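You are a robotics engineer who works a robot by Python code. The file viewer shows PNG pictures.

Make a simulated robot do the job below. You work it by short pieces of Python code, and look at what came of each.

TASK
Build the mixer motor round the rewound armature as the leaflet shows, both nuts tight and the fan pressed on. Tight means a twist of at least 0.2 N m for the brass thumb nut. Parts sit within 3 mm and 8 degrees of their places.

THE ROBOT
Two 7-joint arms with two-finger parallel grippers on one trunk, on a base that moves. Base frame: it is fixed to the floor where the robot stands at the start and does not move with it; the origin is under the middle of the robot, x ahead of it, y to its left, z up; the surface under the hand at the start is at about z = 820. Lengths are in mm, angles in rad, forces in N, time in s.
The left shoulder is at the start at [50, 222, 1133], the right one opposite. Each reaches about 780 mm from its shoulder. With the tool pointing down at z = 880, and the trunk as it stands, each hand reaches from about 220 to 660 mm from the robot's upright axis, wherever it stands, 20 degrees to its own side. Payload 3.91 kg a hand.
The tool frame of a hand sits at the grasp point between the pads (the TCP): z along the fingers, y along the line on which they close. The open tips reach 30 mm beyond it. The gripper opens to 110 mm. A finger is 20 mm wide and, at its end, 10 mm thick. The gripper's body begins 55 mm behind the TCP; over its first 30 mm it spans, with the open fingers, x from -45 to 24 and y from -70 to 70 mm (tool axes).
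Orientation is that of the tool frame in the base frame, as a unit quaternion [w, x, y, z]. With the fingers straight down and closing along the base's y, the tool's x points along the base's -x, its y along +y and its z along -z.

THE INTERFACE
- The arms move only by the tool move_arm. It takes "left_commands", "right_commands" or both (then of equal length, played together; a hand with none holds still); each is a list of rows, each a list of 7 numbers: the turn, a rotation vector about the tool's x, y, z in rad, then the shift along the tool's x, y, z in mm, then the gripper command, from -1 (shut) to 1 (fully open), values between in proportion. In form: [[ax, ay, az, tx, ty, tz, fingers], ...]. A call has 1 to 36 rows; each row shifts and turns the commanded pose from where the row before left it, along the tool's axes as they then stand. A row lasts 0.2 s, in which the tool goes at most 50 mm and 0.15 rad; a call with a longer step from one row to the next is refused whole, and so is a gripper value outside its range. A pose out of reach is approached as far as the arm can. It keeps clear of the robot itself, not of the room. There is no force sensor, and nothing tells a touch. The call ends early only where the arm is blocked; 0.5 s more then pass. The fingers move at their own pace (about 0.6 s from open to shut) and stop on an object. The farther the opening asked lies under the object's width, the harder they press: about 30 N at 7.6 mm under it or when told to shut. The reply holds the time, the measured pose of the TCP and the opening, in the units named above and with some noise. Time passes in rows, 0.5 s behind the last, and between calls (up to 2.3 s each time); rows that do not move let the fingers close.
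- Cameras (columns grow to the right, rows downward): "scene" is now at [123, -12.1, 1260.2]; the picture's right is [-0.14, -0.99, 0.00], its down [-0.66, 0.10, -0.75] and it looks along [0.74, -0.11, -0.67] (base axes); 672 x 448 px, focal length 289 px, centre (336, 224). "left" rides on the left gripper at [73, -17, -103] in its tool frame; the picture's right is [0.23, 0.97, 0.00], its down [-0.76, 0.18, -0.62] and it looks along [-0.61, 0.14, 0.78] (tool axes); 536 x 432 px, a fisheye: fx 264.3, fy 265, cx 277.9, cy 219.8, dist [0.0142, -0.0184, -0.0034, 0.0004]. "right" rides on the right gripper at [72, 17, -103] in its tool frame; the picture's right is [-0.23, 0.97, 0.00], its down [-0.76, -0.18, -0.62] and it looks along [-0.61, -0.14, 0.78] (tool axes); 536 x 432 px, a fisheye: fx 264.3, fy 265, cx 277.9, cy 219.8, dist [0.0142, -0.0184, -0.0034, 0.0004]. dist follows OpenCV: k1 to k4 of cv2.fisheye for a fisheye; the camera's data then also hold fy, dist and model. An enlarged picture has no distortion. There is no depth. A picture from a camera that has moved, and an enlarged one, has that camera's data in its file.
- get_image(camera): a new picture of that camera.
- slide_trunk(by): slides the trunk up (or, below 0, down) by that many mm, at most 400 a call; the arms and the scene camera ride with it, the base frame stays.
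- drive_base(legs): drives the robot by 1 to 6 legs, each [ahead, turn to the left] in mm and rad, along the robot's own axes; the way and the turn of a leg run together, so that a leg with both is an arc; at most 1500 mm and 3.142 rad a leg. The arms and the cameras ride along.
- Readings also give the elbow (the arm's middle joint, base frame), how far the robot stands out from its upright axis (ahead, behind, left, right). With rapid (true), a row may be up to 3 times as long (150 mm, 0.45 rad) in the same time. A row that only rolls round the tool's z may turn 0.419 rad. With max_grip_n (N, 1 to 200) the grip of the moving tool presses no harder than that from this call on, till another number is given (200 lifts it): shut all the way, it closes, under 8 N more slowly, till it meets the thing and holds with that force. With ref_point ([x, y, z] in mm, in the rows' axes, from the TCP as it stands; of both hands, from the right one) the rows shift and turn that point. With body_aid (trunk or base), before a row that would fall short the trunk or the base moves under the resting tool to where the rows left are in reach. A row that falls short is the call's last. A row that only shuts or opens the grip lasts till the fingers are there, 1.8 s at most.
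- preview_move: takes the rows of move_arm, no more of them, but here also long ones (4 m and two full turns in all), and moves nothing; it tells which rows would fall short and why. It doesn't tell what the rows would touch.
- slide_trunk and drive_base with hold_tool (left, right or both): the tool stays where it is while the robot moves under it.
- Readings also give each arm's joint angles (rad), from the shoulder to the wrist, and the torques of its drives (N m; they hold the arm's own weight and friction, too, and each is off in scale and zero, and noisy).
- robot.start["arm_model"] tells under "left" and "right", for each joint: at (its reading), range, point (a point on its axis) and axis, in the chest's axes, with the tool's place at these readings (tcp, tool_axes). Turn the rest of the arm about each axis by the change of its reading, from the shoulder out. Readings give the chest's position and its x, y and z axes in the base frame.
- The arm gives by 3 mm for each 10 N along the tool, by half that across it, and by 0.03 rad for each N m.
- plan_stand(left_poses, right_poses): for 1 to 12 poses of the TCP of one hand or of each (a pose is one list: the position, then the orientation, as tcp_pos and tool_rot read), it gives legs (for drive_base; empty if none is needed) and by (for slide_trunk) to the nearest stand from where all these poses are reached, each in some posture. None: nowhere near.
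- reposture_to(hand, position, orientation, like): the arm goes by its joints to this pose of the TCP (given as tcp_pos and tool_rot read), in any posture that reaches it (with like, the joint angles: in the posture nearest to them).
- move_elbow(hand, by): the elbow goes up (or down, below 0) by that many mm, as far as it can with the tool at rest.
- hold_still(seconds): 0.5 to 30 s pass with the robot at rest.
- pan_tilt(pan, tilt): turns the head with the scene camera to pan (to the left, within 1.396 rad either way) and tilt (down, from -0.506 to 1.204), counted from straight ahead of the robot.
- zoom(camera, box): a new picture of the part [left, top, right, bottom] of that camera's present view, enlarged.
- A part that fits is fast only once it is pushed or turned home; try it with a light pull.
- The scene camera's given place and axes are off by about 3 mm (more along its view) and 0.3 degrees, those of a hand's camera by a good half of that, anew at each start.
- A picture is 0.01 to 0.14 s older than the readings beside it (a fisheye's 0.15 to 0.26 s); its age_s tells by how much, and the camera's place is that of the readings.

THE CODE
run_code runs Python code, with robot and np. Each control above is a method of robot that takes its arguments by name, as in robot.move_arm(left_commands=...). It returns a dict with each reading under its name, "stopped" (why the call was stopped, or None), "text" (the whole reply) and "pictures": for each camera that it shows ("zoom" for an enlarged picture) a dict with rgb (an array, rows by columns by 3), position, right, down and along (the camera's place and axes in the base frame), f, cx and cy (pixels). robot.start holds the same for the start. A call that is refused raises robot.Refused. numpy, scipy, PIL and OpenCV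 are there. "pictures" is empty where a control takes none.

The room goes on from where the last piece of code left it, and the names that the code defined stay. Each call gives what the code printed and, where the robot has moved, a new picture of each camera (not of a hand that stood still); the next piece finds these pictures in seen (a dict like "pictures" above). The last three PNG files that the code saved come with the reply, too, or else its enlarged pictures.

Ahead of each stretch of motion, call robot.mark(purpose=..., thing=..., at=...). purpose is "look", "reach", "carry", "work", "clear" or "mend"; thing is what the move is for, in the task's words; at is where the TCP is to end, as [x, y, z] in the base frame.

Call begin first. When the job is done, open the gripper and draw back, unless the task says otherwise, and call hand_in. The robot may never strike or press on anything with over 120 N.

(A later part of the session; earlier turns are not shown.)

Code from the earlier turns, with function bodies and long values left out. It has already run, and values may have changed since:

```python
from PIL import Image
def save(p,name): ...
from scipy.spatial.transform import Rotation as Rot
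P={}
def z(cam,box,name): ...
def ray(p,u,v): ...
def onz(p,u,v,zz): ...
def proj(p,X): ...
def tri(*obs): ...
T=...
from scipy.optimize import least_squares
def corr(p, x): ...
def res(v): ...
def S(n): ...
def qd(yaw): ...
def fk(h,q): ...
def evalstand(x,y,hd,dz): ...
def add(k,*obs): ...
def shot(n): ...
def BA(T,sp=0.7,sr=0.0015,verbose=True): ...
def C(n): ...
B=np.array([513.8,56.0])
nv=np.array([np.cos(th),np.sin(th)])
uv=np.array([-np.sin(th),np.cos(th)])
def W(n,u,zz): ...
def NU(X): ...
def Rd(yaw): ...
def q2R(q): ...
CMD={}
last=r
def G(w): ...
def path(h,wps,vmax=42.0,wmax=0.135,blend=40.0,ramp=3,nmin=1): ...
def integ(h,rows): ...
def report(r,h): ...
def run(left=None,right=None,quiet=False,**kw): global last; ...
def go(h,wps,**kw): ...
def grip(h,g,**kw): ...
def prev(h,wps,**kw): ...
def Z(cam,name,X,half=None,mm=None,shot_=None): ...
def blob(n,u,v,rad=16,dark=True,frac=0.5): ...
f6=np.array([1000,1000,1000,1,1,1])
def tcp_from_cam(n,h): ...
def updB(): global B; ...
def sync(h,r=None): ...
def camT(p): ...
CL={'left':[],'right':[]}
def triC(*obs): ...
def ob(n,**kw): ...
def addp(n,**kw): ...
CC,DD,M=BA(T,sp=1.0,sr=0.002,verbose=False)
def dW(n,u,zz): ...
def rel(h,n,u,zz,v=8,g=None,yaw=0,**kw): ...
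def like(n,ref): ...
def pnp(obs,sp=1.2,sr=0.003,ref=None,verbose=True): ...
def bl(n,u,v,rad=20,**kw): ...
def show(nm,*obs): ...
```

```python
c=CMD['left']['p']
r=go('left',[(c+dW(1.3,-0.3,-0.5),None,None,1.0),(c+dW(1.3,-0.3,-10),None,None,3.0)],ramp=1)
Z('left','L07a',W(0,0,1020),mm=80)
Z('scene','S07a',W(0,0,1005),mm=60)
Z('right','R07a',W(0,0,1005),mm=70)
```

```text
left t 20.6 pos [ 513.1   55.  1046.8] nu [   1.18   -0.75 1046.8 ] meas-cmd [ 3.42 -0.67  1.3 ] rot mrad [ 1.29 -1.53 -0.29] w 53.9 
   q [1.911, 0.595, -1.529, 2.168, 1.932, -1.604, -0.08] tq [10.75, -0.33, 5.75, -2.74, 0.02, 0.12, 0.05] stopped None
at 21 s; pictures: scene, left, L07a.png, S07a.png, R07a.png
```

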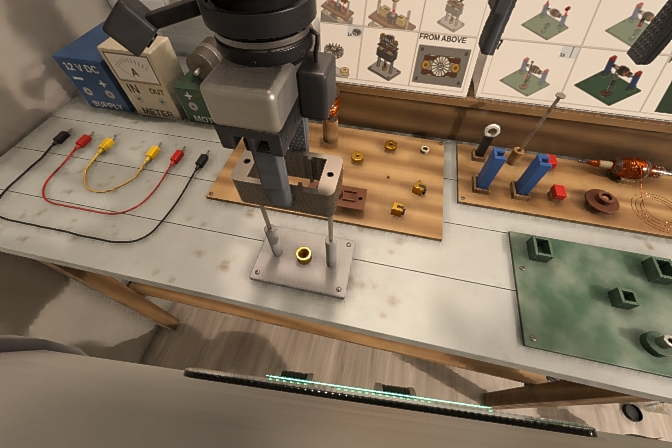

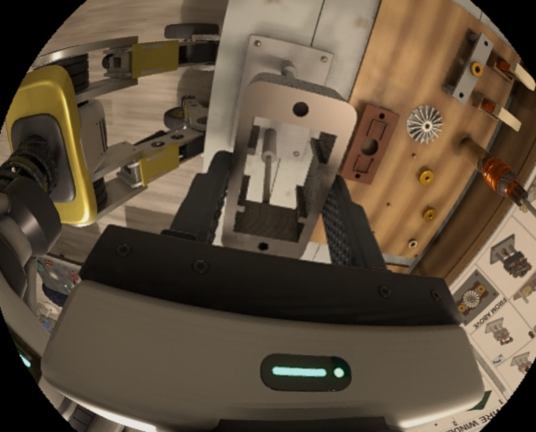

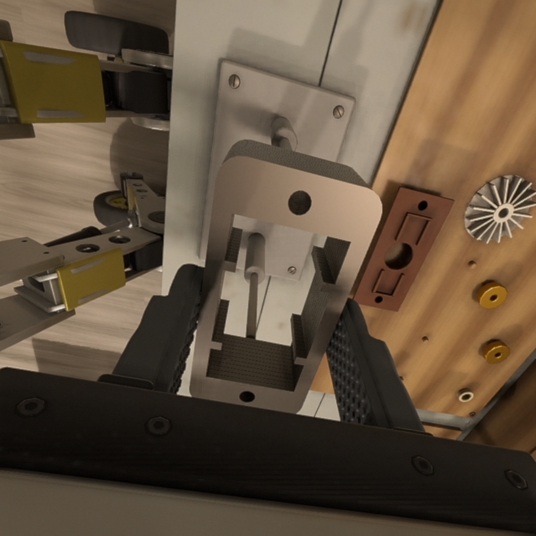

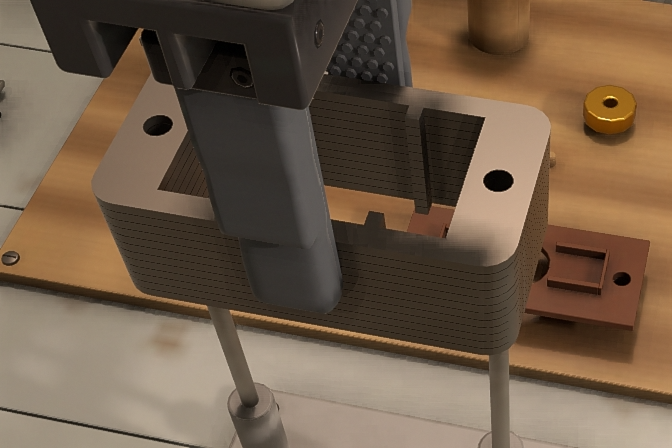

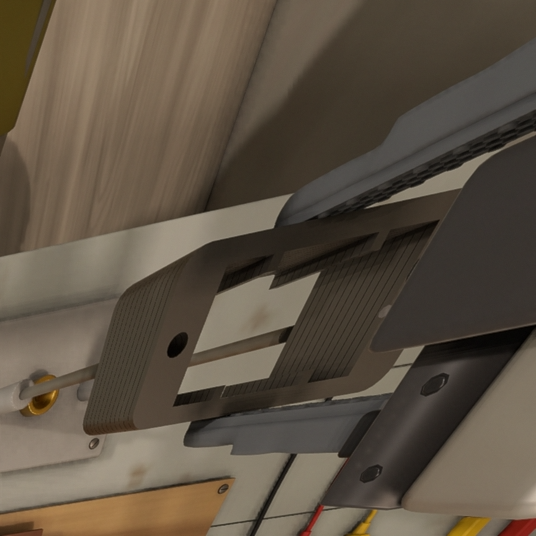

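```python
pnp(ob('L07a',scr_nl=(234.5,81),scr_fl=(338.5,112.5),scr_fr=(292,270),plate_hL=(423,205.5),plate_hR=(379,299),fan=(505,213),nut1=(494.5,296),nut2=(498,353.5),ring=(465,396.5)))
pnp(ob('S07a',trayscr=(11,258),plate_hR=(621.5,279),nut1=(610.5,102.5)),ref='S05a')
pnp(ob('R07a',scr_fl=(93.5,443.5),trayscr=(222.5,489)),ref='R05a')
show('hL',bl('L07a',299,202),bl('S07a',157,125,24))
show('hR',bl('L07a',247,396,12),bl('S07a',498,180,24),bl('R07a',177,345))
```

```text
L07 [-2.49  0.02  0.94 -0.89  0.1  -1.13] res [0.1 0.9 0.1 0.2 0.4 1.3 1.1 0.8 0.7]
S07 [ 0.1  -0.2   0.01 -0.   -0.02 -0.07] res [0.3 0.6 0.2]
R07 [ 0.12 -0.04 -0.16 -0.03 -0.04 -0.01] res [0.1 0.1]
hL nuz [  -0.37   43.62 1031.67] [0.55, 0.55]
hR nuz [  -0.03  -44.51 1032.1 ] [0.52, 0.54, 0.58]
at 21 s; pictures: none, as the robot has not moved
```

```python
c=CMD['left']['p']
r=go('left',[(c+dW(0,0,-85),None,None,15),(c+dW(0,0,-93.5),None,None,4)],ramp=2)
Z('left','L08a',W(0,0,935),mm=80)
Z('scene','S08a',W(0,0,940),mm=70)
Z('right','R08a',W(0,0,940),mm=80)
```

```text
left t 23.0 pos [512.   52.5 952.5] nu [  0.52  -3.4  952.5 ] meas-cmd [ 2.32 -3.17  0.5 ] rot mrad [ 1.29 -1.53 -0.29] w 53.9 
   q [1.752, 0.593, -1.702, 2.239, 1.67, -1.456, -0.035] tq [11.09, 0.37, 6.28, -0.87, -0.07, -0.03, 0.06] stopped None
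at 23 s; pictures: scene, left, L08a.png, S08a.png, R08a.png
```

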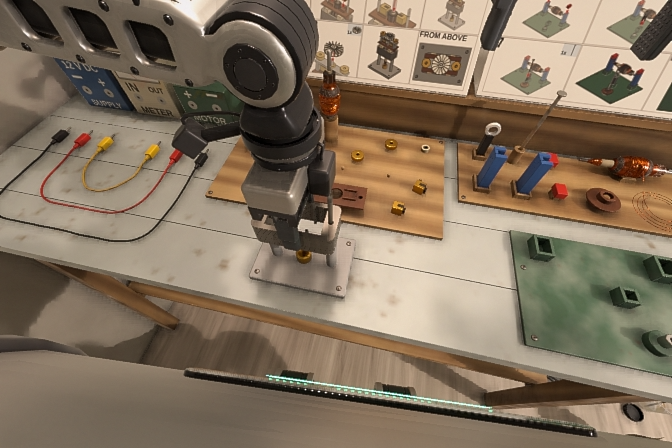

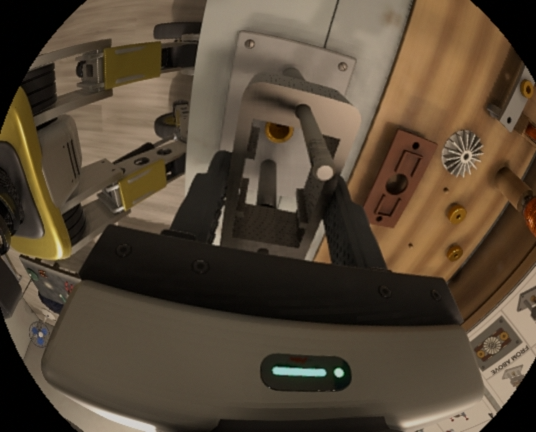

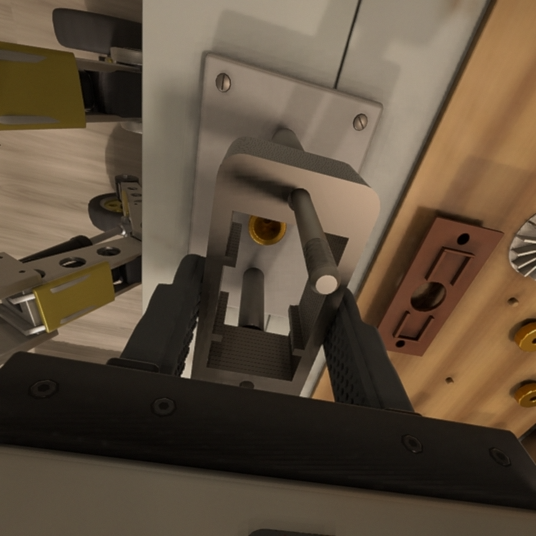

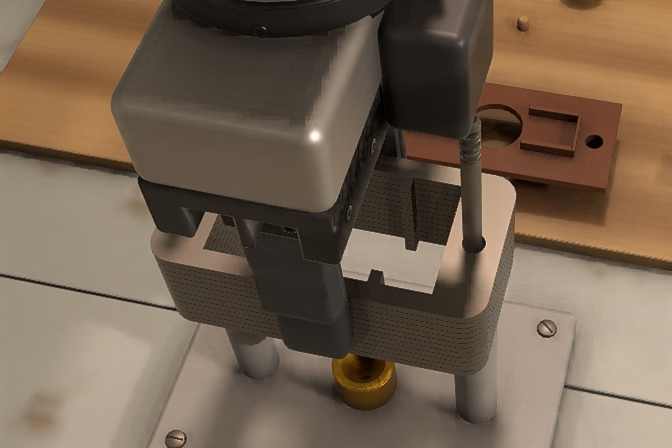

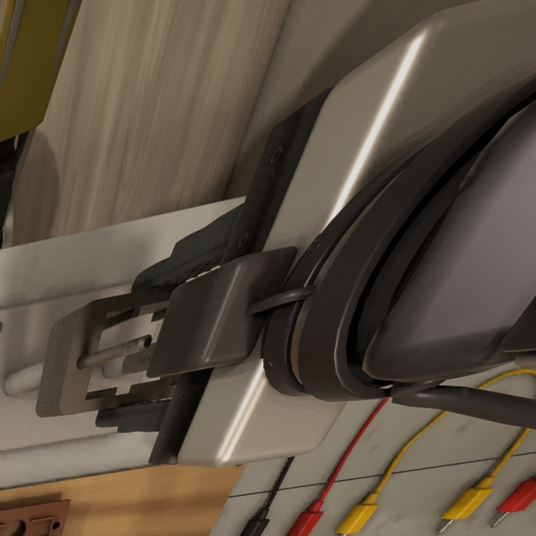

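```python
pnp(ob('S08a',scr_nl=(175.5,439),scr_fr=(546.5,328),plate_hR=(593.5,142)),ref='S05a')
def onaxis(n,u,v,xy):
    o,d=ray(C(n),u,v); t=((np.array(xy[:2])-o[:2])@d[:2])/(d[:2]@d[:2]); return o+t*d
print('stator top',NU(onaxis('S08a',474,243,W(0,-44,0))))
show('leaf BL',('S0arm',120,148),('S2far',154,127))
show('ledge',('S0arm',83,155),('S2far',117,130))
show('panel9 BL',('S0arm',135,134),('S2far',170,112))
show('panel 10 BL',('S0arm',322,136),('S2far',364,134))
show('panel9 nut',('S0arm',366,74),('S2far',417,64))
for k in ['c1nl','c1nr','c1fr','c1fl','c2nl','c2nr','c2fr','c2fl','armtop','comtop']: print(k,NU(M[k]))
z('scene',[240,0,500,120],'leaf')
z('scene',[240,90,315,140],'S08c')
```

```text
S08 [-2.26  0.25 -0.04  0.07  0.51  0.17] res [1.4 1.1 0.6]
stator top [  0.17 -44.66 944.28]
leaf BL nuz [349.8 197.2 923.1] [0.31, 0.31]
ledge nuz [351.85 219.49 917.82] [0.33, 0.33]
panel9 BL nuz [356.06 189.76 928.31] [0.35, 0.35]
panel 10 BL nuz [362.35  89.99 925.84] [0.15, 0.15]
panel9 nut nuz [385.32  67.06 951.08] [0.38, 0.38]
c1nl [262.81 176.71 890.3 ]
c1nr [264.53 164.23 887.97]
c1fr [317.71 163.71 888.73]
c1fl [316.35 177.38 889.86]
c2nl [262.43 106.35 890.21]
c2nr [264.63  93.28 888.33]
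c2fr [318.26  93.59 888.6 ]
c2fl [317.53 107.45 888.78]
armtop [306.6   29.06 998.93]
comtop [290.78  25.43 968.72]
at 23 s; pictures: leaf.png, S08c.png
```

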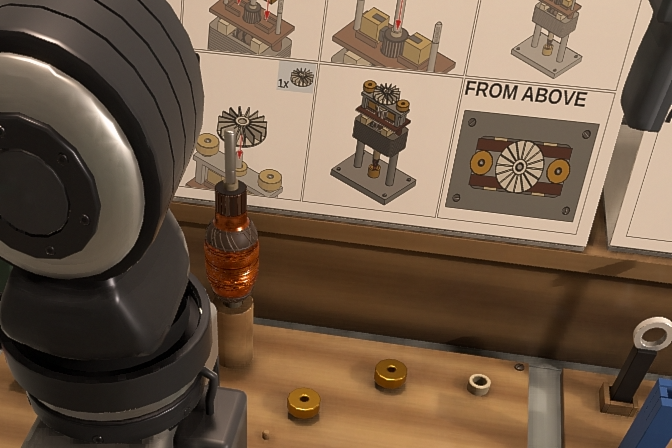

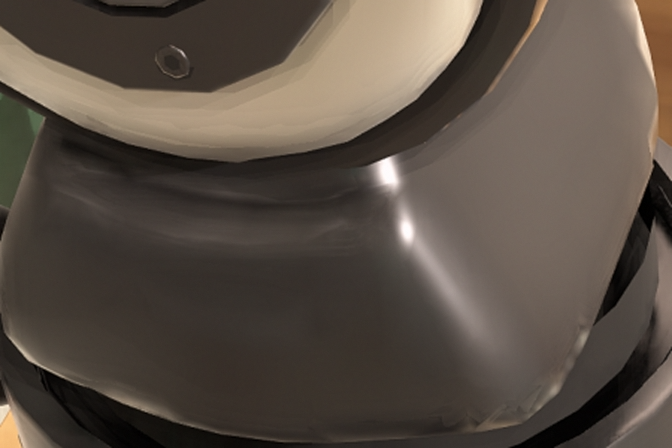

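```python
def onn(n,u,v,nn):
    o,d=ray(C(n),u,v); t=(nn-(o[:2]-B)@nv)/(d[:2]@nv); return NU(o+t*d)
def onu(n,u,v,uu):
    o,d=ray(C(n),u,v); t=(uu-(o[:2]-B)@uv)/(d[:2]@uv); return NU(o+t*d)
for uv_ in [(130,204),(200,216),(160,295),(420,346)]: print(onn('S07a',*uv_,-28.2))
for uv_ in [(170,255),(230,266),(205,320),(420,369)]: print(onn('S08a',*uv_,-28.2))
pnp(ob('L08a',scr_nl=(223,82),scr_fl=(361,121.5),plate_hL=(463,238.5),plate_hR=(399.5,343.5),studL=(326.5,284),bush=(268,228)))
print(C('L08a')['position'],C('L07a')['position'])
for uv_ in [(233,211),(350,238),(206,367),(291,381)]: print([NU(onz(C('L08a'),*uv_,zz)) for zz in (939,943.5)])
Z('scene','S08d',W(-20,-44,915),mm=30)
```

```text
[ -28.2    38.1  1033.91]
[ -28.2    20.45 1033.98]
[-28.2   40.02 998.45]
[-28.2  -30.59 996.97]
[-28.2   42.28 950.72]
[-28.2   23.24 951.06]
[-28.2   39.28 913.24]
[-28.2  -32.94 909.01]
L08 [ 2.11  3.84  1.61 -1.69  1.03  0.6 ] res [0.5 0.6 0.3 0.7 0.8 1.8]
[ 505.59  129.17 1058.34] [ 506.28  130.7  1151.82]
[array([-20.96,  33.31, 939.  ]), array([-20.88,  34.74, 943.5 ])]
[array([ 22.15,  33.5 , 939.  ]), array([ 20.61,  34.92, 943.5 ])]
[array([-21.33, -41.69, 939.  ]), array([-21.23, -37.44, 943.5 ])]
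[array([ 21.22, -41.67, 939.  ]), array([ 19.71, -37.42, 943.5 ])]
at 23 s; pictures: S08d.png
```

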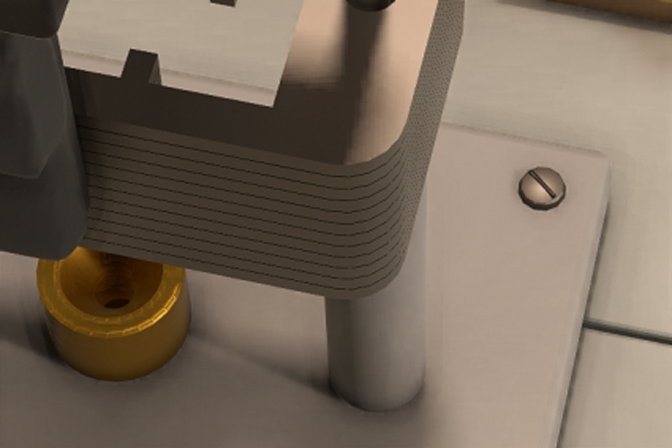

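```python
for uv_ in [(100,122),(330,163),(100,251),(330,297)]: print(onn('S08d',*uv_,-28.2))
print([ (k,NU(onz(C('S08d'),*uv_,zz))) for k,uv_ in [('win corner',(274,106))] for zz in (939,943.5)])
print(proj(C('S08d'),M['scr_fr']))
Z('scene','S08e',W(-20,44,915),mm=30)
Z('left','L08b',W(0,40,930),mm=45)
Z('right','R08b',W(0,-44,925),mm=45)
print(last['text'])
```

```text
[-28.2  -16.01 945.5 ]
[-28.2  -46.01 946.42]
[-28.2  -12.5  910.06]
[-28.2  -45.05 910.06]
[('win corner', array([-17.26, -35.68, 939.  ])), ('win corner', array([-19.9 , -36.55, 943.5 ]))]
[539.27 188.14]
clock: 23.0
left_tcp_pos: [512.0, 52.5, 952.5]
left_tool_rot: [0.0, 0.765, 0.644, 0.001]
left_width: 53.9
left_joint angles: [1.752, 0.593, -1.702, 2.239, 1.67, -1.456, -0.035]
left_joint torques: [11.09, 0.37, 6.28, -0.87, -0.07, -0.03, 0.06]
left_elbow: [531.2, 337.6, 1173.0]
right_tcp_pos: [565.6, -177.9, 1151.9]
right_tool_rot: [0.0, 0.038, 0.999, 0.0]
right_width: 110.1
right_joint angles: [1.876, 0.63, -1.222, 1.782, -1.183, 2.016, -1.855]
right_joint torques: [16.27, -0.34, 6.94, -0.78, 0.11, -0.07, 0.09]
right_elbow: [459.6, -410.4, 1211.6]
left joints allow a turn about the tool's z of: [2.967, -2.967]
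trunk travel left (down, up): [-375.0, 107.0]
robot x, y, heading: [200.4, -8.3, -0.072]
stands out: [423.0, 293.0, 433.0, 451.0]
chest position: [199.1, -6.4, 1129.8]
chest axes: [[0.997, -0.0768, -0.0003], [0.0768, 0.997, -0.0001], [0.0003, 0.0001, 1.0]]
head pan, tilt: [0.122, 0.979]
at 23 s; pictures: S08e.png, L08b.png, R08b.png
```

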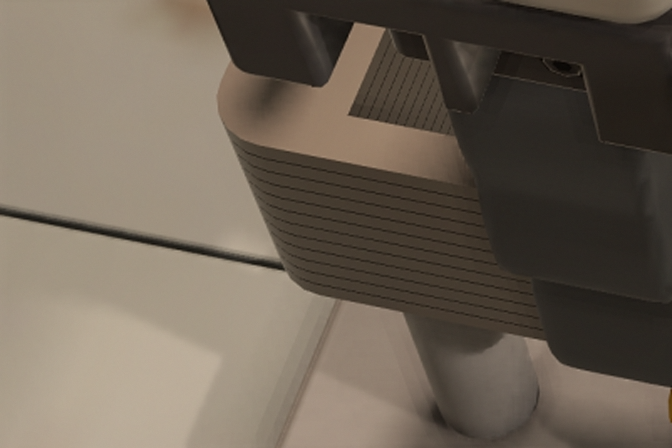

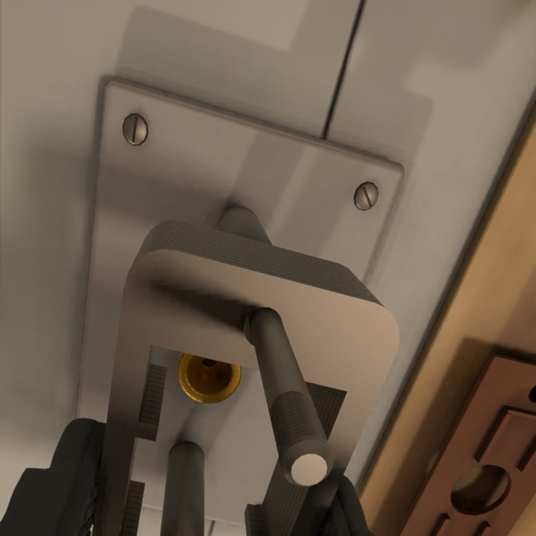

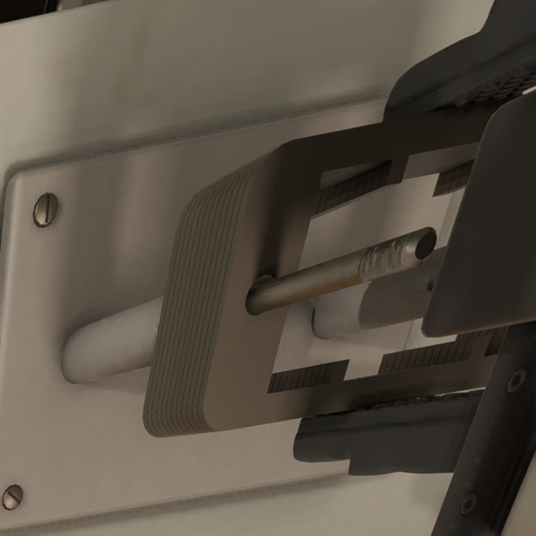

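```python
pnp(ob('S08a',scr_nl=(175.5,439),scr_fr=(546.5,328),plate_hR=(593.5,142))+ob('S08d',scr_fr=(542,188)))
for uv_ in [(100,122),(330,163),(100,251),(330,297)]: print(onn('S08d',*uv_,-28.2))
for uv_ in [(280,152),(460,184),(330,297),(530,335)]: print(onn('S08e',*uv_,-28.2))
pnp(ob('R08b',scr_nr=(46,209),scr_fr=(12,497),studR=(425,243))+ob('R08a',plate_hL=(57,523)))
show('win nr',('S08d',274,106),('R08b',323,172),('L08a',206,367))
show('win nl',('S08e',349,115),('L08b',150,345))
show('win fr',('R08b',268,393),('L08a',291,381))
```

```text
S08 [ 0.38  0.25  0.18 -0.23  0.16  0.24] res [0.4 0.3 0.7 0.9]
[-28.2  -15.85 944.59]
[-28.2  -45.72 945.47]
[-28.2  -12.41 909.48]
[-28.2  -44.8  909.45]
[-28.2   41.55 945.25]
[-28.2   18.5  945.93]
[-28.2   42.97 910.02]
[-28.2   15.38 910.55]
R08 [-0.9  -1.9   1.14 -0.26 -0.2  -1.17] res [0.3 0.7 0.2 2.1]
win nr nuz [-21.04 -36.49 944.55] [0.19, 0.26, 0.18]
win nl nuz [-21.22  35.34 945.18] [0.0, 0.0]
win fr nuz [ 19.7  -36.33 944.62] [0.36, 0.36]
at 23 s; pictures: none, as the robot has not moved
```

```python
show('box near',('S08a',468,137),('R08b',492,110))
print(onu('R08b',422,333,-46))
Z('scene','S08f',W(0,-44,1003),mm=25)
```

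```text
box near nuz [ -15.92  -47.46 1014.39] [0.01, 0.01]
[  14.19  -46.   1012.98]
at 23 s; pictures: S08f.png
```

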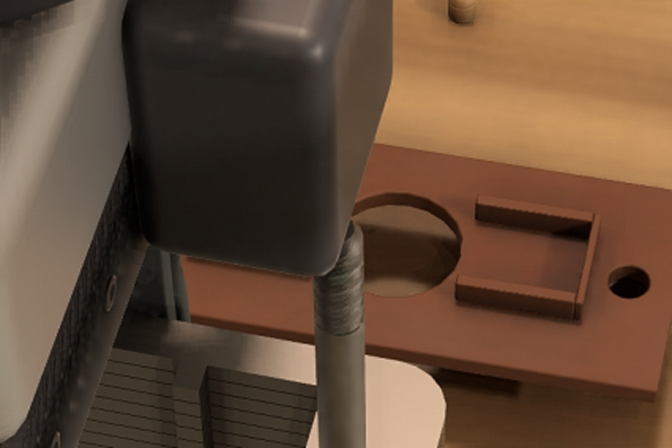

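```python
r=rel('left',0.8,0.7,-5.5,v=2.5)
Z('left','L09a',W(0,0,935),mm=80)
z('scene',[290,200,365,250],'S09a')['shot']='S09'
Z('scene','S09d',W(-20,-44,915),mm=30)
```

```text
left t 24.0 pos [511.9  55.  948.9] nu [ -0.    -0.95 948.9 ] meas-cmd [ 1.31 -1.22  2.4 ] rot mrad [ 0.    0.   -0.29] w 53.9 
   q [1.742, 0.595, -1.709, 2.238, 1.656, -1.449, -0.037] tq [10.5, 0.43, 5.86, -0.45, -0.28, 0.05, 0.01] stopped None
at 24 s; pictures: scene, left, L09a.png, S09a.png, S09d.png
```

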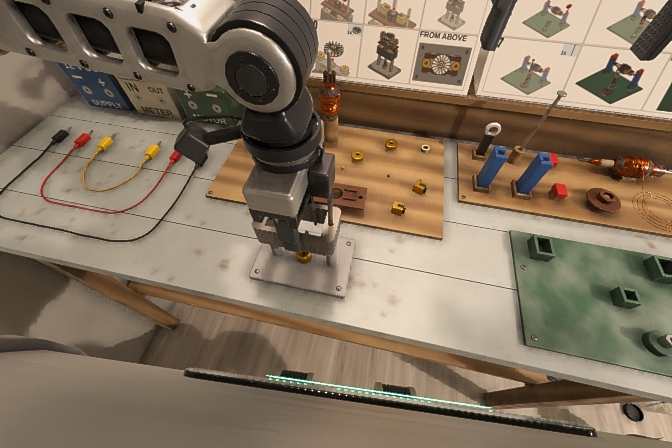

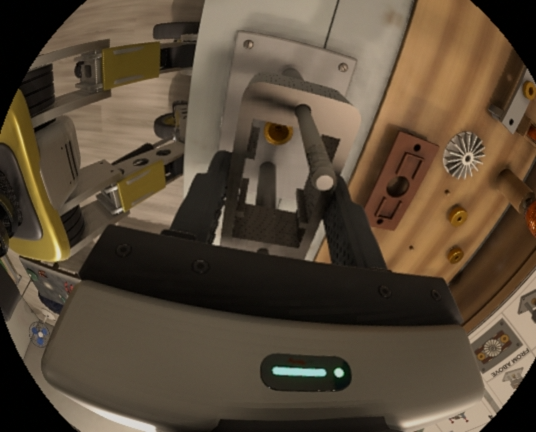

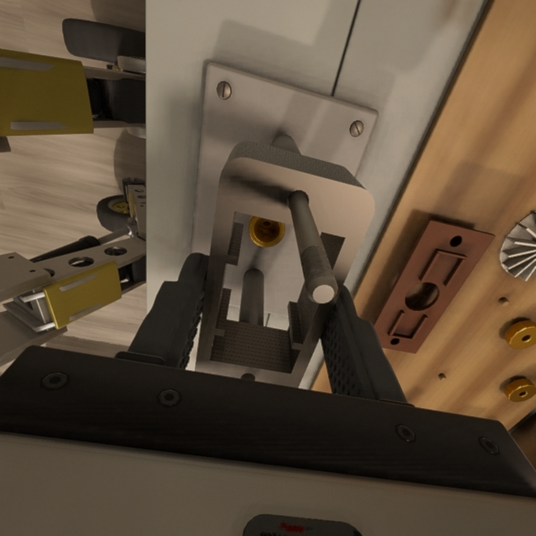

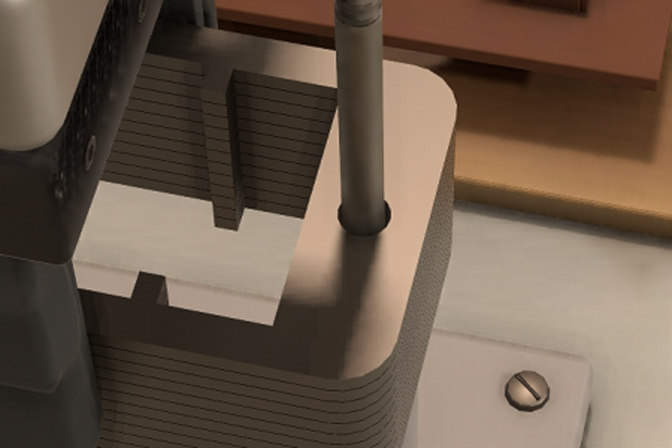

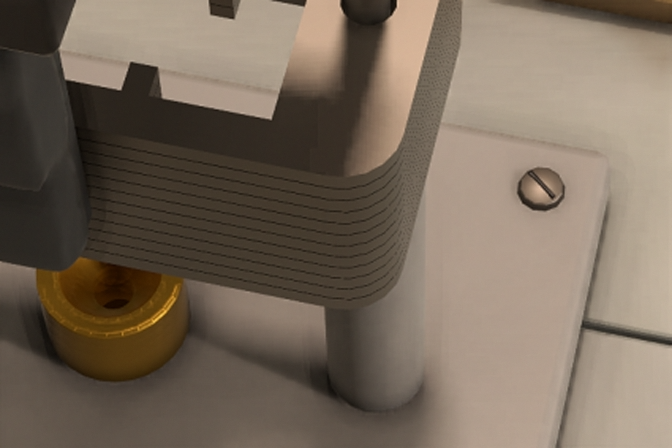

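```python
pnp(ob('L09a',scr_nl=(224,90),scr_fl=(356.5,129),plate_hL=(456,241),plate_hR=(395.5,340.5),studL=(323.5,293)))
pnp(ob('S09a',scr_fr=(527,390))+ob('S09d',scr_fr=(541.5,188)))
print('top',NU(onaxis('S09a',364,214,W(0,-44,0))))
z('left',[440,290,536,400],'L09b')['shot']='L09'
z('scene',[400,0,490,100],'S09b')['shot']='S09'
```

```text
L09 [ 3.87  2.63  3.08 -1.1   0.41 -0.55] res [0.4 0.7 0.3 0.5 0.8]
S09 [ 0.04 -0.25  0.01 -0.08 -0.01  0.  ] res [0.2 0.2]
top [ -0.01 -43.97 940.16]
at 24 s; pictures: L09b.png, S09b.png
```

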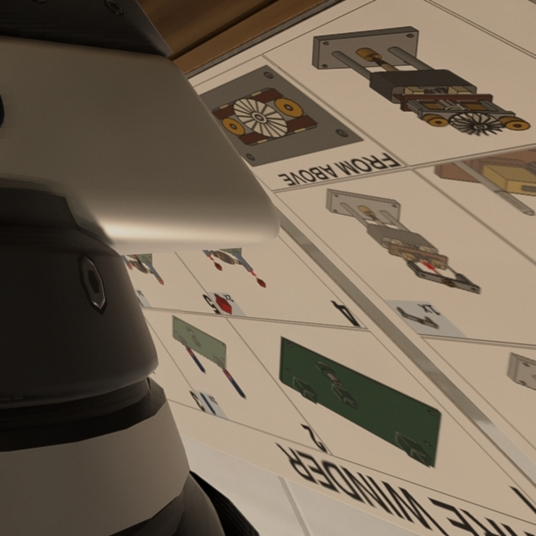

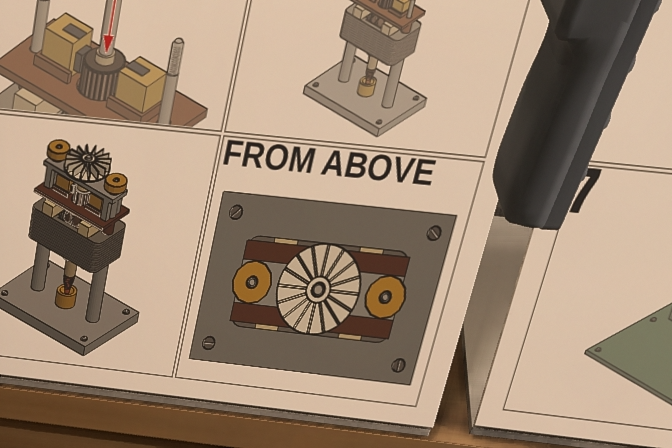

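```python
show('fan',('L09b',261,116),('S09b',318,289))
show('screw BL',('L09b',271,75),('S09b',208,342))
show('screw TL',('L09b',342,132),('S09b',236,212))
show('bush8',('L09b',365,213),('S09b',366,88))
show('corner',('L09b',413,168),('S09b',223,133))
show('bushfin',('L09b',368,56),('S09b',65,297))
print(NU(M['trayscr2']),NU(M['trayscr']))
```

```text
fan nuz [ 371.59 -165.36  964.31] [0.13, 0.13]
screw BL nuz [ 357.73 -126.03  945.13] [0.36, 0.36]
screw TL nuz [ 380.69 -126.5   985.57] [0.16, 0.16]
bush8 nuz [ 397.22 -164.3  1026.48] [0.01, 0.01]
corner nuz [ 394.01 -114.9  1008.31] [0.41, 0.41]
bushfin nuz [357.64 -64.32 956.36] [0.0, 0.0]
[ 327.55 -206.6   829.11] [ 93.   207.48 828.37]
at 24 s; pictures: none, as the robot has not moved
```

```python
show('motor tip',('S0gripL',517,417),('S2',189,76),('L2',325,254))
show('box corner FR top',('S0',214,150),('S2',225,97),('L2',289,227))
for nn in (320,340,360,380): print(onn('S2',208,37,nn))
im=Image.fromarray(P['S2']['rgb'][20:140,160:280]).resize((720,720),Image.LANCZOS); im.save('a.png')
im=Image.fromarray(P['L2']['rgb'][190:290,260:380]).resize((720,600),Image.LANCZOS); im.save('b.png')
```

```text
motor tip nuz [301.15 306.19 931.15] [2.55, 11.24, 9.57]
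box corner FR top nuz [269.47 210.48 919.31] [18.09, 18.16, 6.34]
[320.   260.62 994.37]
[340.   274.36 984.71]
[360.   288.1  975.05]
[380.   301.84 965.39]
at 24 s; pictures: a.png, b.png
```

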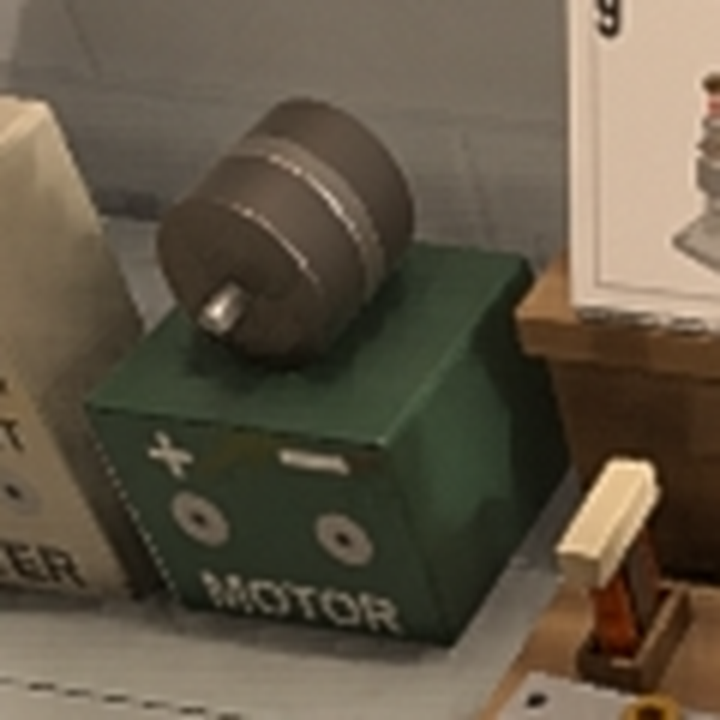

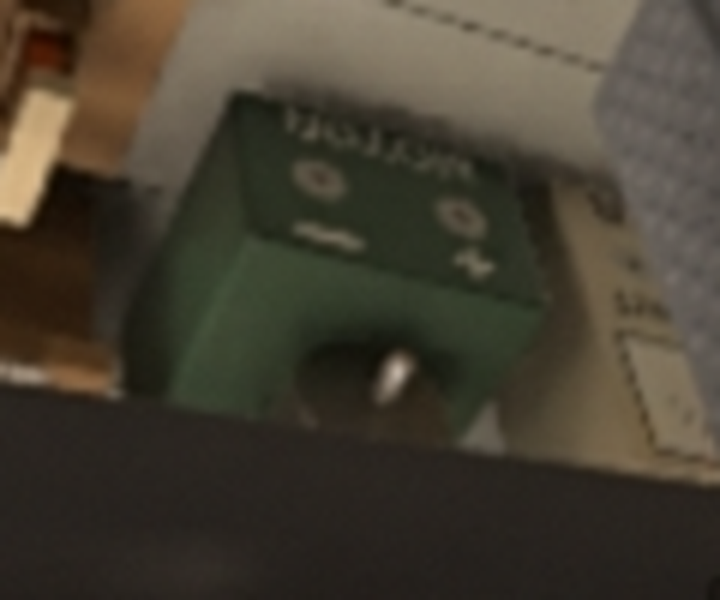

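```python
robot.mark(purpose='clear',thing='stator',at=[float(x) for x in W(0,0,1035)])
r=grip('left',G(68))
OFF={'left':np.array([2.0,-1.2,0.7]),'right':np.zeros(3)}   # reading minus tracked command
CMD['left']['p']=CMD['left']['p']+OFF['left']
coil2=W(290.5,100.2,890)
robot.mark(purpose='reach',thing='field coil',at=[float(x) for x in coil2+[0,0,19]])
wps=[(W(0,0,1040),None,None,30),(W(280,100,1010),None,None,45),(W(288,100,945),None,None,22)]
print(np.array([NU(p) for p in prev('left',wps)]))
r=go('left',wps)
Z('left','L10a',coil2,mm=60)
Z('scene','S10a',coil2,mm=70)
Z('scene','S10b',W(0,0,930),mm=80)
```

```text
left t 24.6 pos [513.1  52.6 948. ] nu [  1.59  -3.11 948.  ] meas-cmd [ 2.51 -3.62  1.5 ] rot mrad [-4.35 -1.05  1.24] w 67.8 
   q [1.738, 0.595, -1.71, 2.236, 1.651, -1.445, -0.038] tq [9.74, 0.0, 4.09, -0.81, -0.03, -0.05, 0.06] stopped None
16 rows every row is in reach
[[   0.64   -0.77  952.26]
 [   0.53   -0.64  966.74]
 [   0.36   -0.43  990.61]
 [   5.38    1.65 1015.77]
 [  23.61    8.35 1030.2 ]
 [  55.13   19.69 1033.82]
 [  96.14   34.33 1029.7 ]
 [ 137.54   49.12 1025.26]
 [ 178.94   63.91 1020.83]
 [ 220.25   78.66 1016.35]
 [ 253.92   90.49 1008.52]
 [ 275.21   97.61  995.26]
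 [ 284.11  100.    976.6 ]
 [ 286.25  100.    959.22]
 [ 287.55  100.    948.69]
 [ 288.    100.    945.  ]]
left t 28.1 pos [812.2 104.5 945.7] nu [287.49  98.94 945.7 ] meas-cmd [-0.68 -0.96  0.7 ] rot mrad [-2.82  0.24  1.24] w 67.8 
   q [1.637, 0.269, -1.71, 0.785, 1.705, -1.527, -1.155] tq [15.22, 0.72, 4.0, -0.45, -0.13, 0.07, 0.11] stopped None
at 28 s; pictures: scene, left, L10a.png, S10a.png, S10b.png
```

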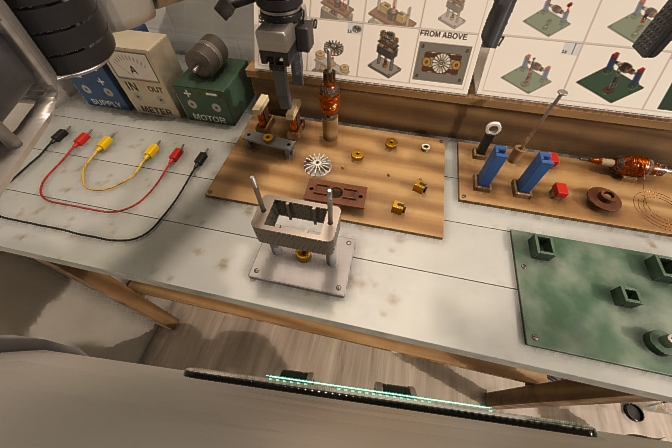

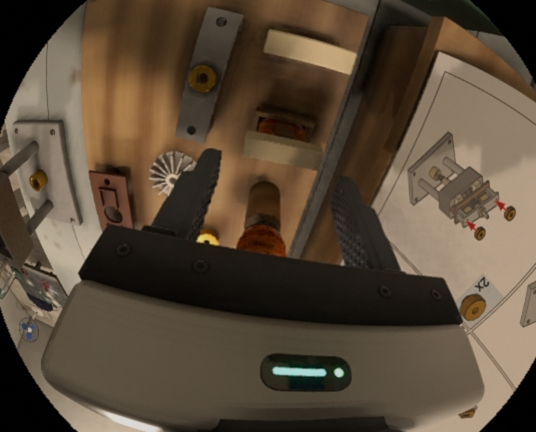

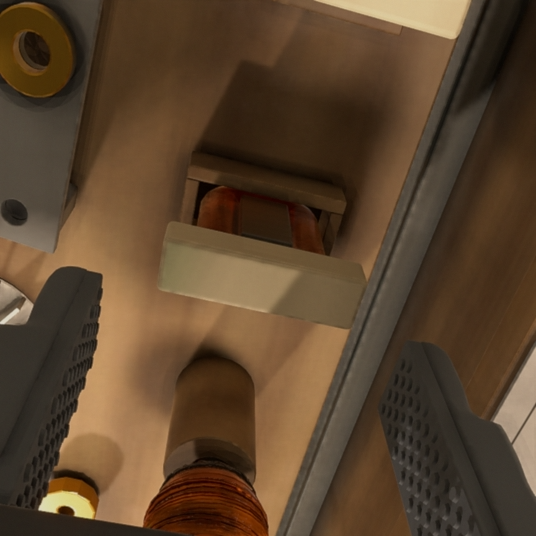

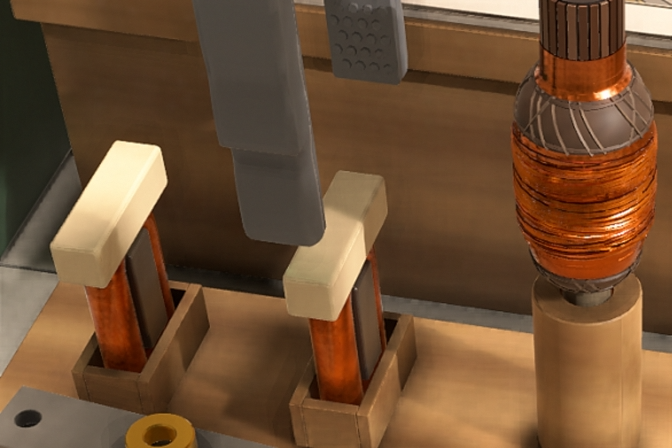

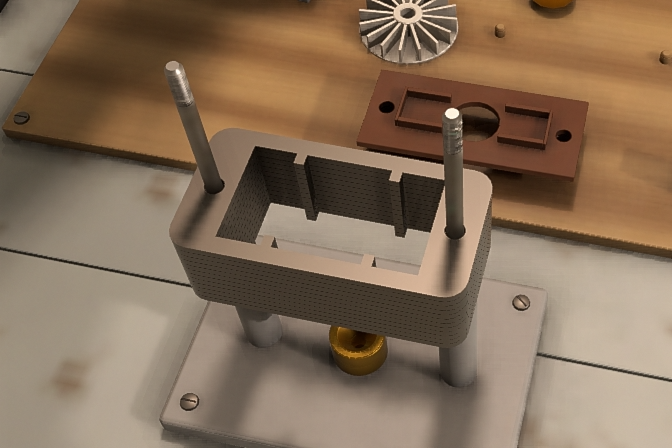

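```python
CT={}
for h in CL:
    ps=[R.inv().apply(cp-p) for (cp,cR),p,R in CL[h]]; Rs=Rot.concatenate([R.inv()*cR for (cp,cR),p,R in CL[h]]).mean()
    CT[h]=[np.mean(ps,0),Rs]
CT['left'][0]=np.array([72.6,-16.9,-103.0]); CT['right'][0]=np.array([72.4,16.8,-103.2])
HN={'L':'left','R':'right'}
def toolcam(n):
    """picture n with its camera expressed in the tool frame (mount correction included)"""
    p=dict(P[n]); t,R=CT[HN[n[0]]]; p['position']=t; p['right'],p['down'],p['along']=R.as_matrix().T
    return corr(p,CC[n[0]])
def toolpose(n):
    a,Ra=camT(C(n)); b,Rb=camT(toolcam(n)); R=Ra*Rb.inv(); return a-R.apply(b),R
tc=toolcam('L10a')
for X in [(10,-33.9,30),(-10,-33.9,30),(10,33.9,30),(-10,33.9,30)]: print(X,proj(tc,X))
for n,hs,zz in (('L05a',[(310.7,214.1),(256.9,412.1)],1055.85),):
    p,R=toolpose(n); print(p,NU(p),[R.inv().apply(M[k]-p) for k in ('h5L','h5R')])
Image.fromarray(P['L10a']['rgb'][240:460,20:140]).resize((480,880),Image.LANCZOS).save('a.png')
Image.fromarray(P['L10a']['rgb'][310:530,360:480]).resize((480,880),Image.LANCZOS).save('b.png')
Z('left','L10b',M['br_c'],mm=70)
```

```text
(10, -33.9, 30) [106.45 279.07]
(-10, -33.9, 30) [ 98.28 357.77]
(10, 33.9, 30) [402.41 341.84]
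(-10, 33.9, 30) [372.84 411.33]
[ 515.33   53.19 1070.78] [   3.69   -2.15 1070.78] [array([46.81, -0.35, 14.87]), array([-41.46,  -0.09,  14.97])]
at 28 s; pictures: a.png, b.png, L10b.png
```

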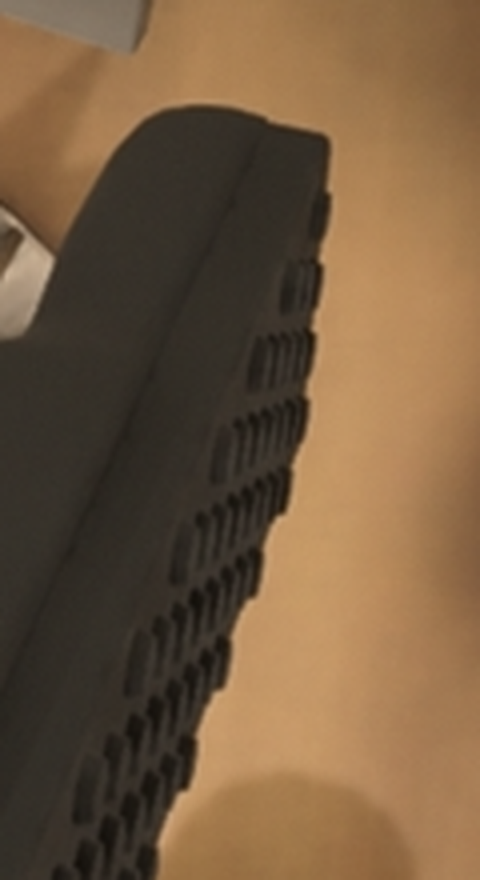

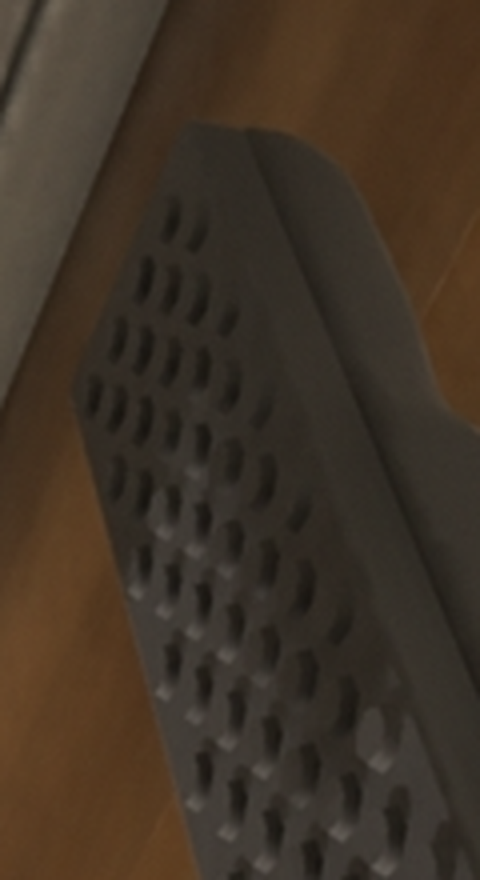

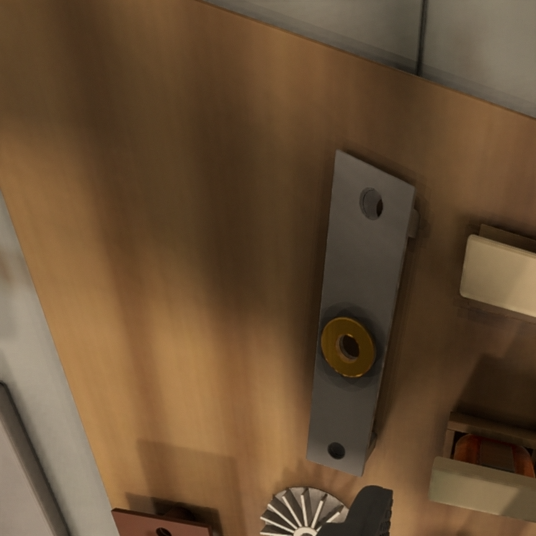

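```python
P['L10f']=dict(seen['left']); P['L10f']['shot']='L10'
pnp(ob('L10b',br_hL=(371,203.5),br_c=(348,347),br_hR=(336.5,451))+ob('L10a',br_hR=(13.5,212),nut1=(65,511))+ob('L10f',scr_fl=(56,126),scr_fr=(73,219)))
pnp(ob('S10b',scr_nl=(189,402),scr_fr=(521,302),trayscr=(21,118),plate_hR=(563.5,136),plate_hL=(387,107),studL=(173,67),studR=(452,114),fan=(407,13))+ob('S10a',br_hL=(28,419)))
p,R=toolpose('L10a'); print('tcp',NU(p),'cmd',NU(CMD['left']['p']))
show('nl',('L10a',165,240),('S10a',284,280)); show('nr',('L10a',159,288),('S10a',329,286))
show('fl',('L10a',365,283),('S10a',339,171)); show('fr',('L10a',351,328),('S10a',384,177))
show('cap bottom nl',('L10a',170,222),('S10a',288,316))
print('ledge',[NU(onz(C('L10f'),436,17,zz)) for zz in (910,918,925)],[NU(onz(C('L10f'),373,208,zz)) for zz in (910,918,925)])
show('ledge corner',('L10f',436,17),('S2far',117,130))
for nm,uv_ in [('win nl',(217,237)),('win fl',(257,147)),('win nr',(419,275)),('rib',(294,163)),('rib',(306,165)),('rib',(389,180)),('rib',(401,182))]: print(nm,NU(onz(C('S10b'),*uv_,939.2)))
```

```text
L10 [ 1.3  -1.26 -9.19  0.93  2.37 -0.11] res [1.2 2.4 0.8 0.3 1.  5.8 0.8]
S10 [ 0.54  0.4   0.32 -0.19  0.1   0.01] res [0.8 0.5 0.6 0.1 0.4 0.6 0.2 0.9 0.8]
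tcp [287.93  97.39 946.93] cmd [288. 100. 945.]
nl nuz [263.58 107.21 889.23] [0.03, 0.03]
nr nuz [264.04  94.04 889.03] [0.06, 0.06]
fl nuz [316.43 107.71 889.39] [0.56, 0.56]
fr nuz [317.38  94.11 888.73] [0.58, 0.58]
cap bottom nl nuz [263.55 107.62 877.34] [0.16, 0.16]
ledge [array([346.22, 218.34, 910.  ]), array([341.93, 215.79, 918.  ]), array([338.17, 213.56, 925.  ])] [array([357.54,  87.48, 910.  ]), array([352.61,  92.31, 918.  ]), array([348.3 ,  96.53, 925.  ])]
ledge corner nuz [337.93 212.6  926.09] [0.7, 0.7]
win nl [-19.94  35.88 939.2 ]
win fl [ 20.89  35.52 939.2 ]
win nr [-19.69 -36.12 939.2 ]
rib [ 16.76  19.96 939.2 ]
rib [ 16.84  15.42 939.2 ]
rib [ 16.84 -15.74 939.2 ]
rib [ 16.91 -20.18 939.2 ]
at 28 s; pictures: none, as the robot has not moved
```

```python
z('left',[385,0,475,90],'L10c')['shot']='L10'
z('left',[325,165,425,275],'L10d')['shot']='L10'
z('scene',[235,55,310,105],'S10c')['shot']='S10'
```

```text
at 28 s; pictures: L10c.png, L10d.png, S10c.png
```

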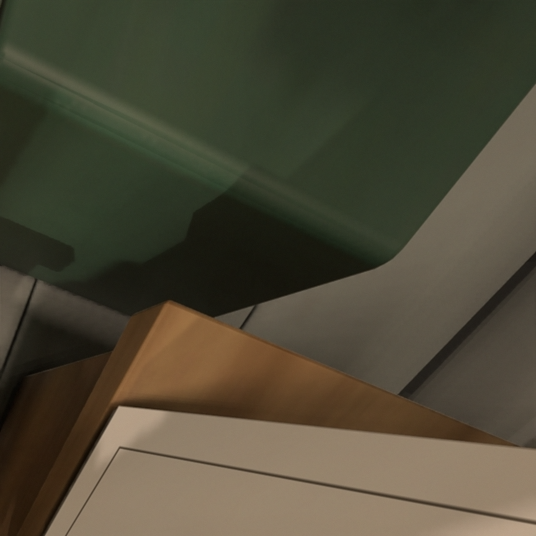

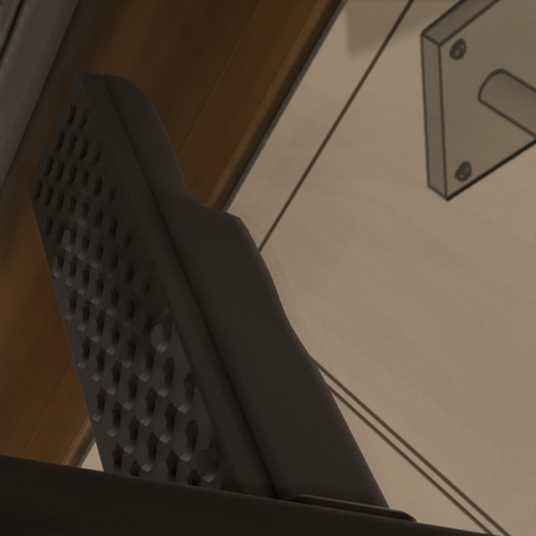

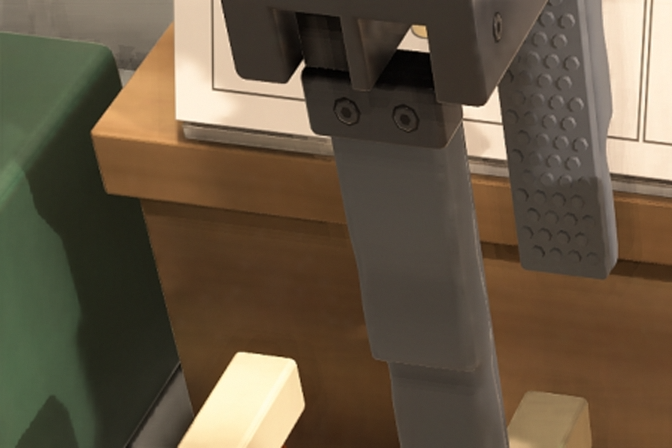

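```python
show('ledge top',('L10c',168,300),('S10c',92,132)); show('ledge bot',('L10c',131,317),('S10c',106,192)); show('leaf',('L10c',119,406),('S10c',176,119))
tc=toolcam('L10d')
def ontool(tc,u,v,ax,val):
    o,d=ray(tc,u,v); return o+d*(val-o[ax])/d[ax]
for uv_ in [(80,73),(135,88),(190,198),(240,218),(310,355),(390,510),(418,521)]: print(uv_,ontool(tc,*uv_,0,9))
```

```text
ledge top nuz [345.72 217.73 920.94] [0.66, 0.66]
ledge bot nuz [345.54 217.55 907.04] [0.27, 0.27]
leaf nuz [345.74 195.8  926.34] [0.59, 0.59]
(80, 73) [ 9.   36.2  33.12]
(135, 88) [ 9.   44.02 32.12]
(190, 198) [ 9.   44.8   6.28]
(240, 218) [ 9.   50.56  4.01]
(310, 355) [  9.    50.69 -19.68]
(390, 510) [  9.    50.88 -39.7 ]
(418, 521) [  9.    53.28 -40.49]
at 28 s; pictures: none, as the robot has not moved
```

```python
r=go('left',[(W(290.6,102,935),None,G(64),10),(W(290.6,102,909),None,None,10)],ramp=2)
Z('left','L11a',coil2,mm=50)
p,R=toolpose('L11a'); print(NU(p))
```

```text
left t 29.7 pos [817.3 107.  908.1] nu [292.09 102.27 908.1 ] meas-cmd [ 1.52  0.01 -0.9 ] rot mrad [-2.82  0.24  1.24] w 64.1 
   q [1.567, 0.248, -1.709, 0.731, 1.676, -1.471, -1.187] tq [15.13, -0.5, 3.46, -0.46, -0.02, -0.01, -0.01] stopped None
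[292.38 101.56 909.39]
at 30 s; pictures: scene, left, L11a.png
```

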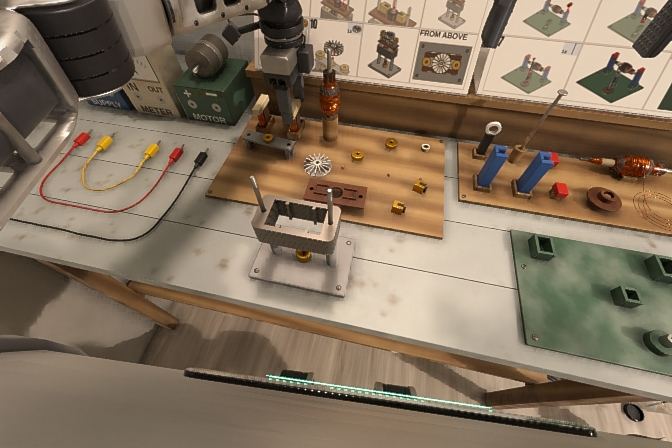

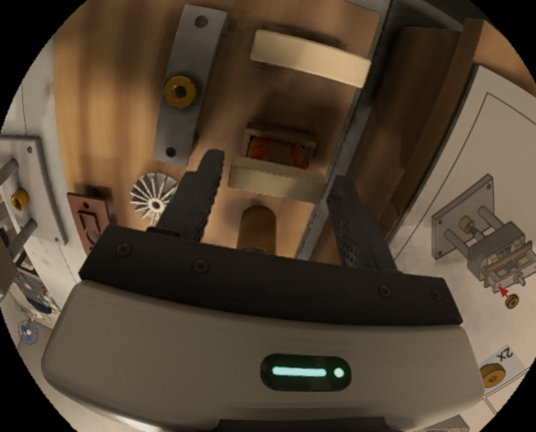

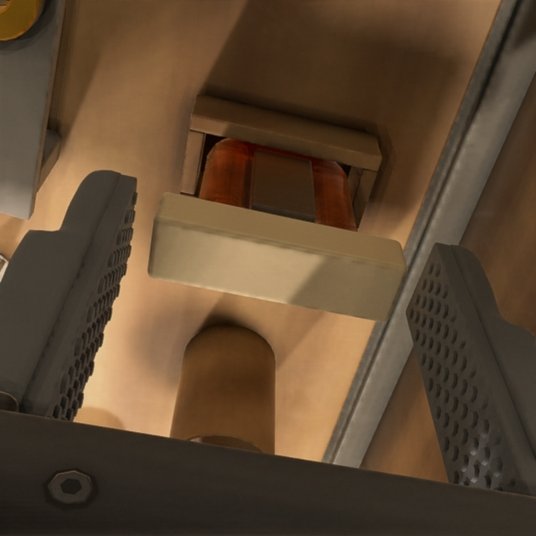

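```python
tc=toolcam('L11a')
print([ontool(tc,*uv_,2,20.0) for uv_ in [(155,221),(405,266),(148,274),(388,322)]])
r=grip('left',-1)
if 48<r['left_width']<55:
    robot.mark(purpose='carry',thing='field coil',at=[float(x) for x in W(0,-28,971)])
    c=CMD['left']['p']
    wps=[(c+[0,0,50],None,None,16),(W(200,75,1035),None,None,35),(W(30,-14,1042),None,None,45),(W(0,-27,1032),None,None,18)]
    print(np.array([NU(p) for p in path('left',wps)[1]]))
    r=go('left',wps)
    Z('left','L12a',W(0,-20,985),mm=65)
    Z('scene','S12a',W(0,-20,965),mm=60)
    Z('right','R12a',W(0,-28,965),mm=65)
```

```text
[array([  7.36, -27.52,  20.  ]), array([ 8.8, 25. , 20. ]), array([ -5.36, -27.54,  20.  ]), array([-5.75, 26.17, 20.  ])]
left t 30.7 pos [817.3 106.9 908.2] nu [292.11 102.17 908.2 ] meas-cmd [ 1.52 -0.09 -0.8 ] rot mrad [-3.06 -2.57  1.24] w 53.1 
   q [1.567, 0.25, -1.709, 0.733, 1.676, -1.471, -1.185] tq [15.59, -0.28, 3.8, -0.78, -0.03, -0.02, 0.0] stopped None
[[ 290.6   102.    911.72]
 [ 290.6   102.    919.48]
 [ 290.6   102.    932.29]
 [ 287.52  101.08  948.73]
 [ 276.27   97.73  967.04]
 [ 256.77   91.92  987.22]
 [ 231.03   84.08 1008.37]
 [ 201.63   72.92 1024.56]
 [ 167.91   57.64 1034.34]
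 [ 129.98   38.34 1037.88]
 [  90.74   17.8  1039.5 ]
 [  55.4    -0.47 1040.  ]
 [  27.65  -14.32 1038.32]
 [  10.39  -22.49 1035.44]
 [   2.68  -25.84 1032.89]
 [   0.    -27.   1032.  ]]
left t 34.3 pos [ 508.7   28.9 1032. ] nu [   1.29  -27.21 1032.  ] meas-cmd [ 1.23 -0.43  0.  ] rot mrad [-2.82  0.24 -0.29] w 53.1 
   q [1.922, 0.508, -1.569, 2.135, 1.925, -1.548, -0.042] tq [9.65, 0.21, 4.61, -1.74, -0.05, 0.04, 0.05] stopped None
at 34 s; pictures: scene, left, L12a.png, S12a.png, R12a.png
```

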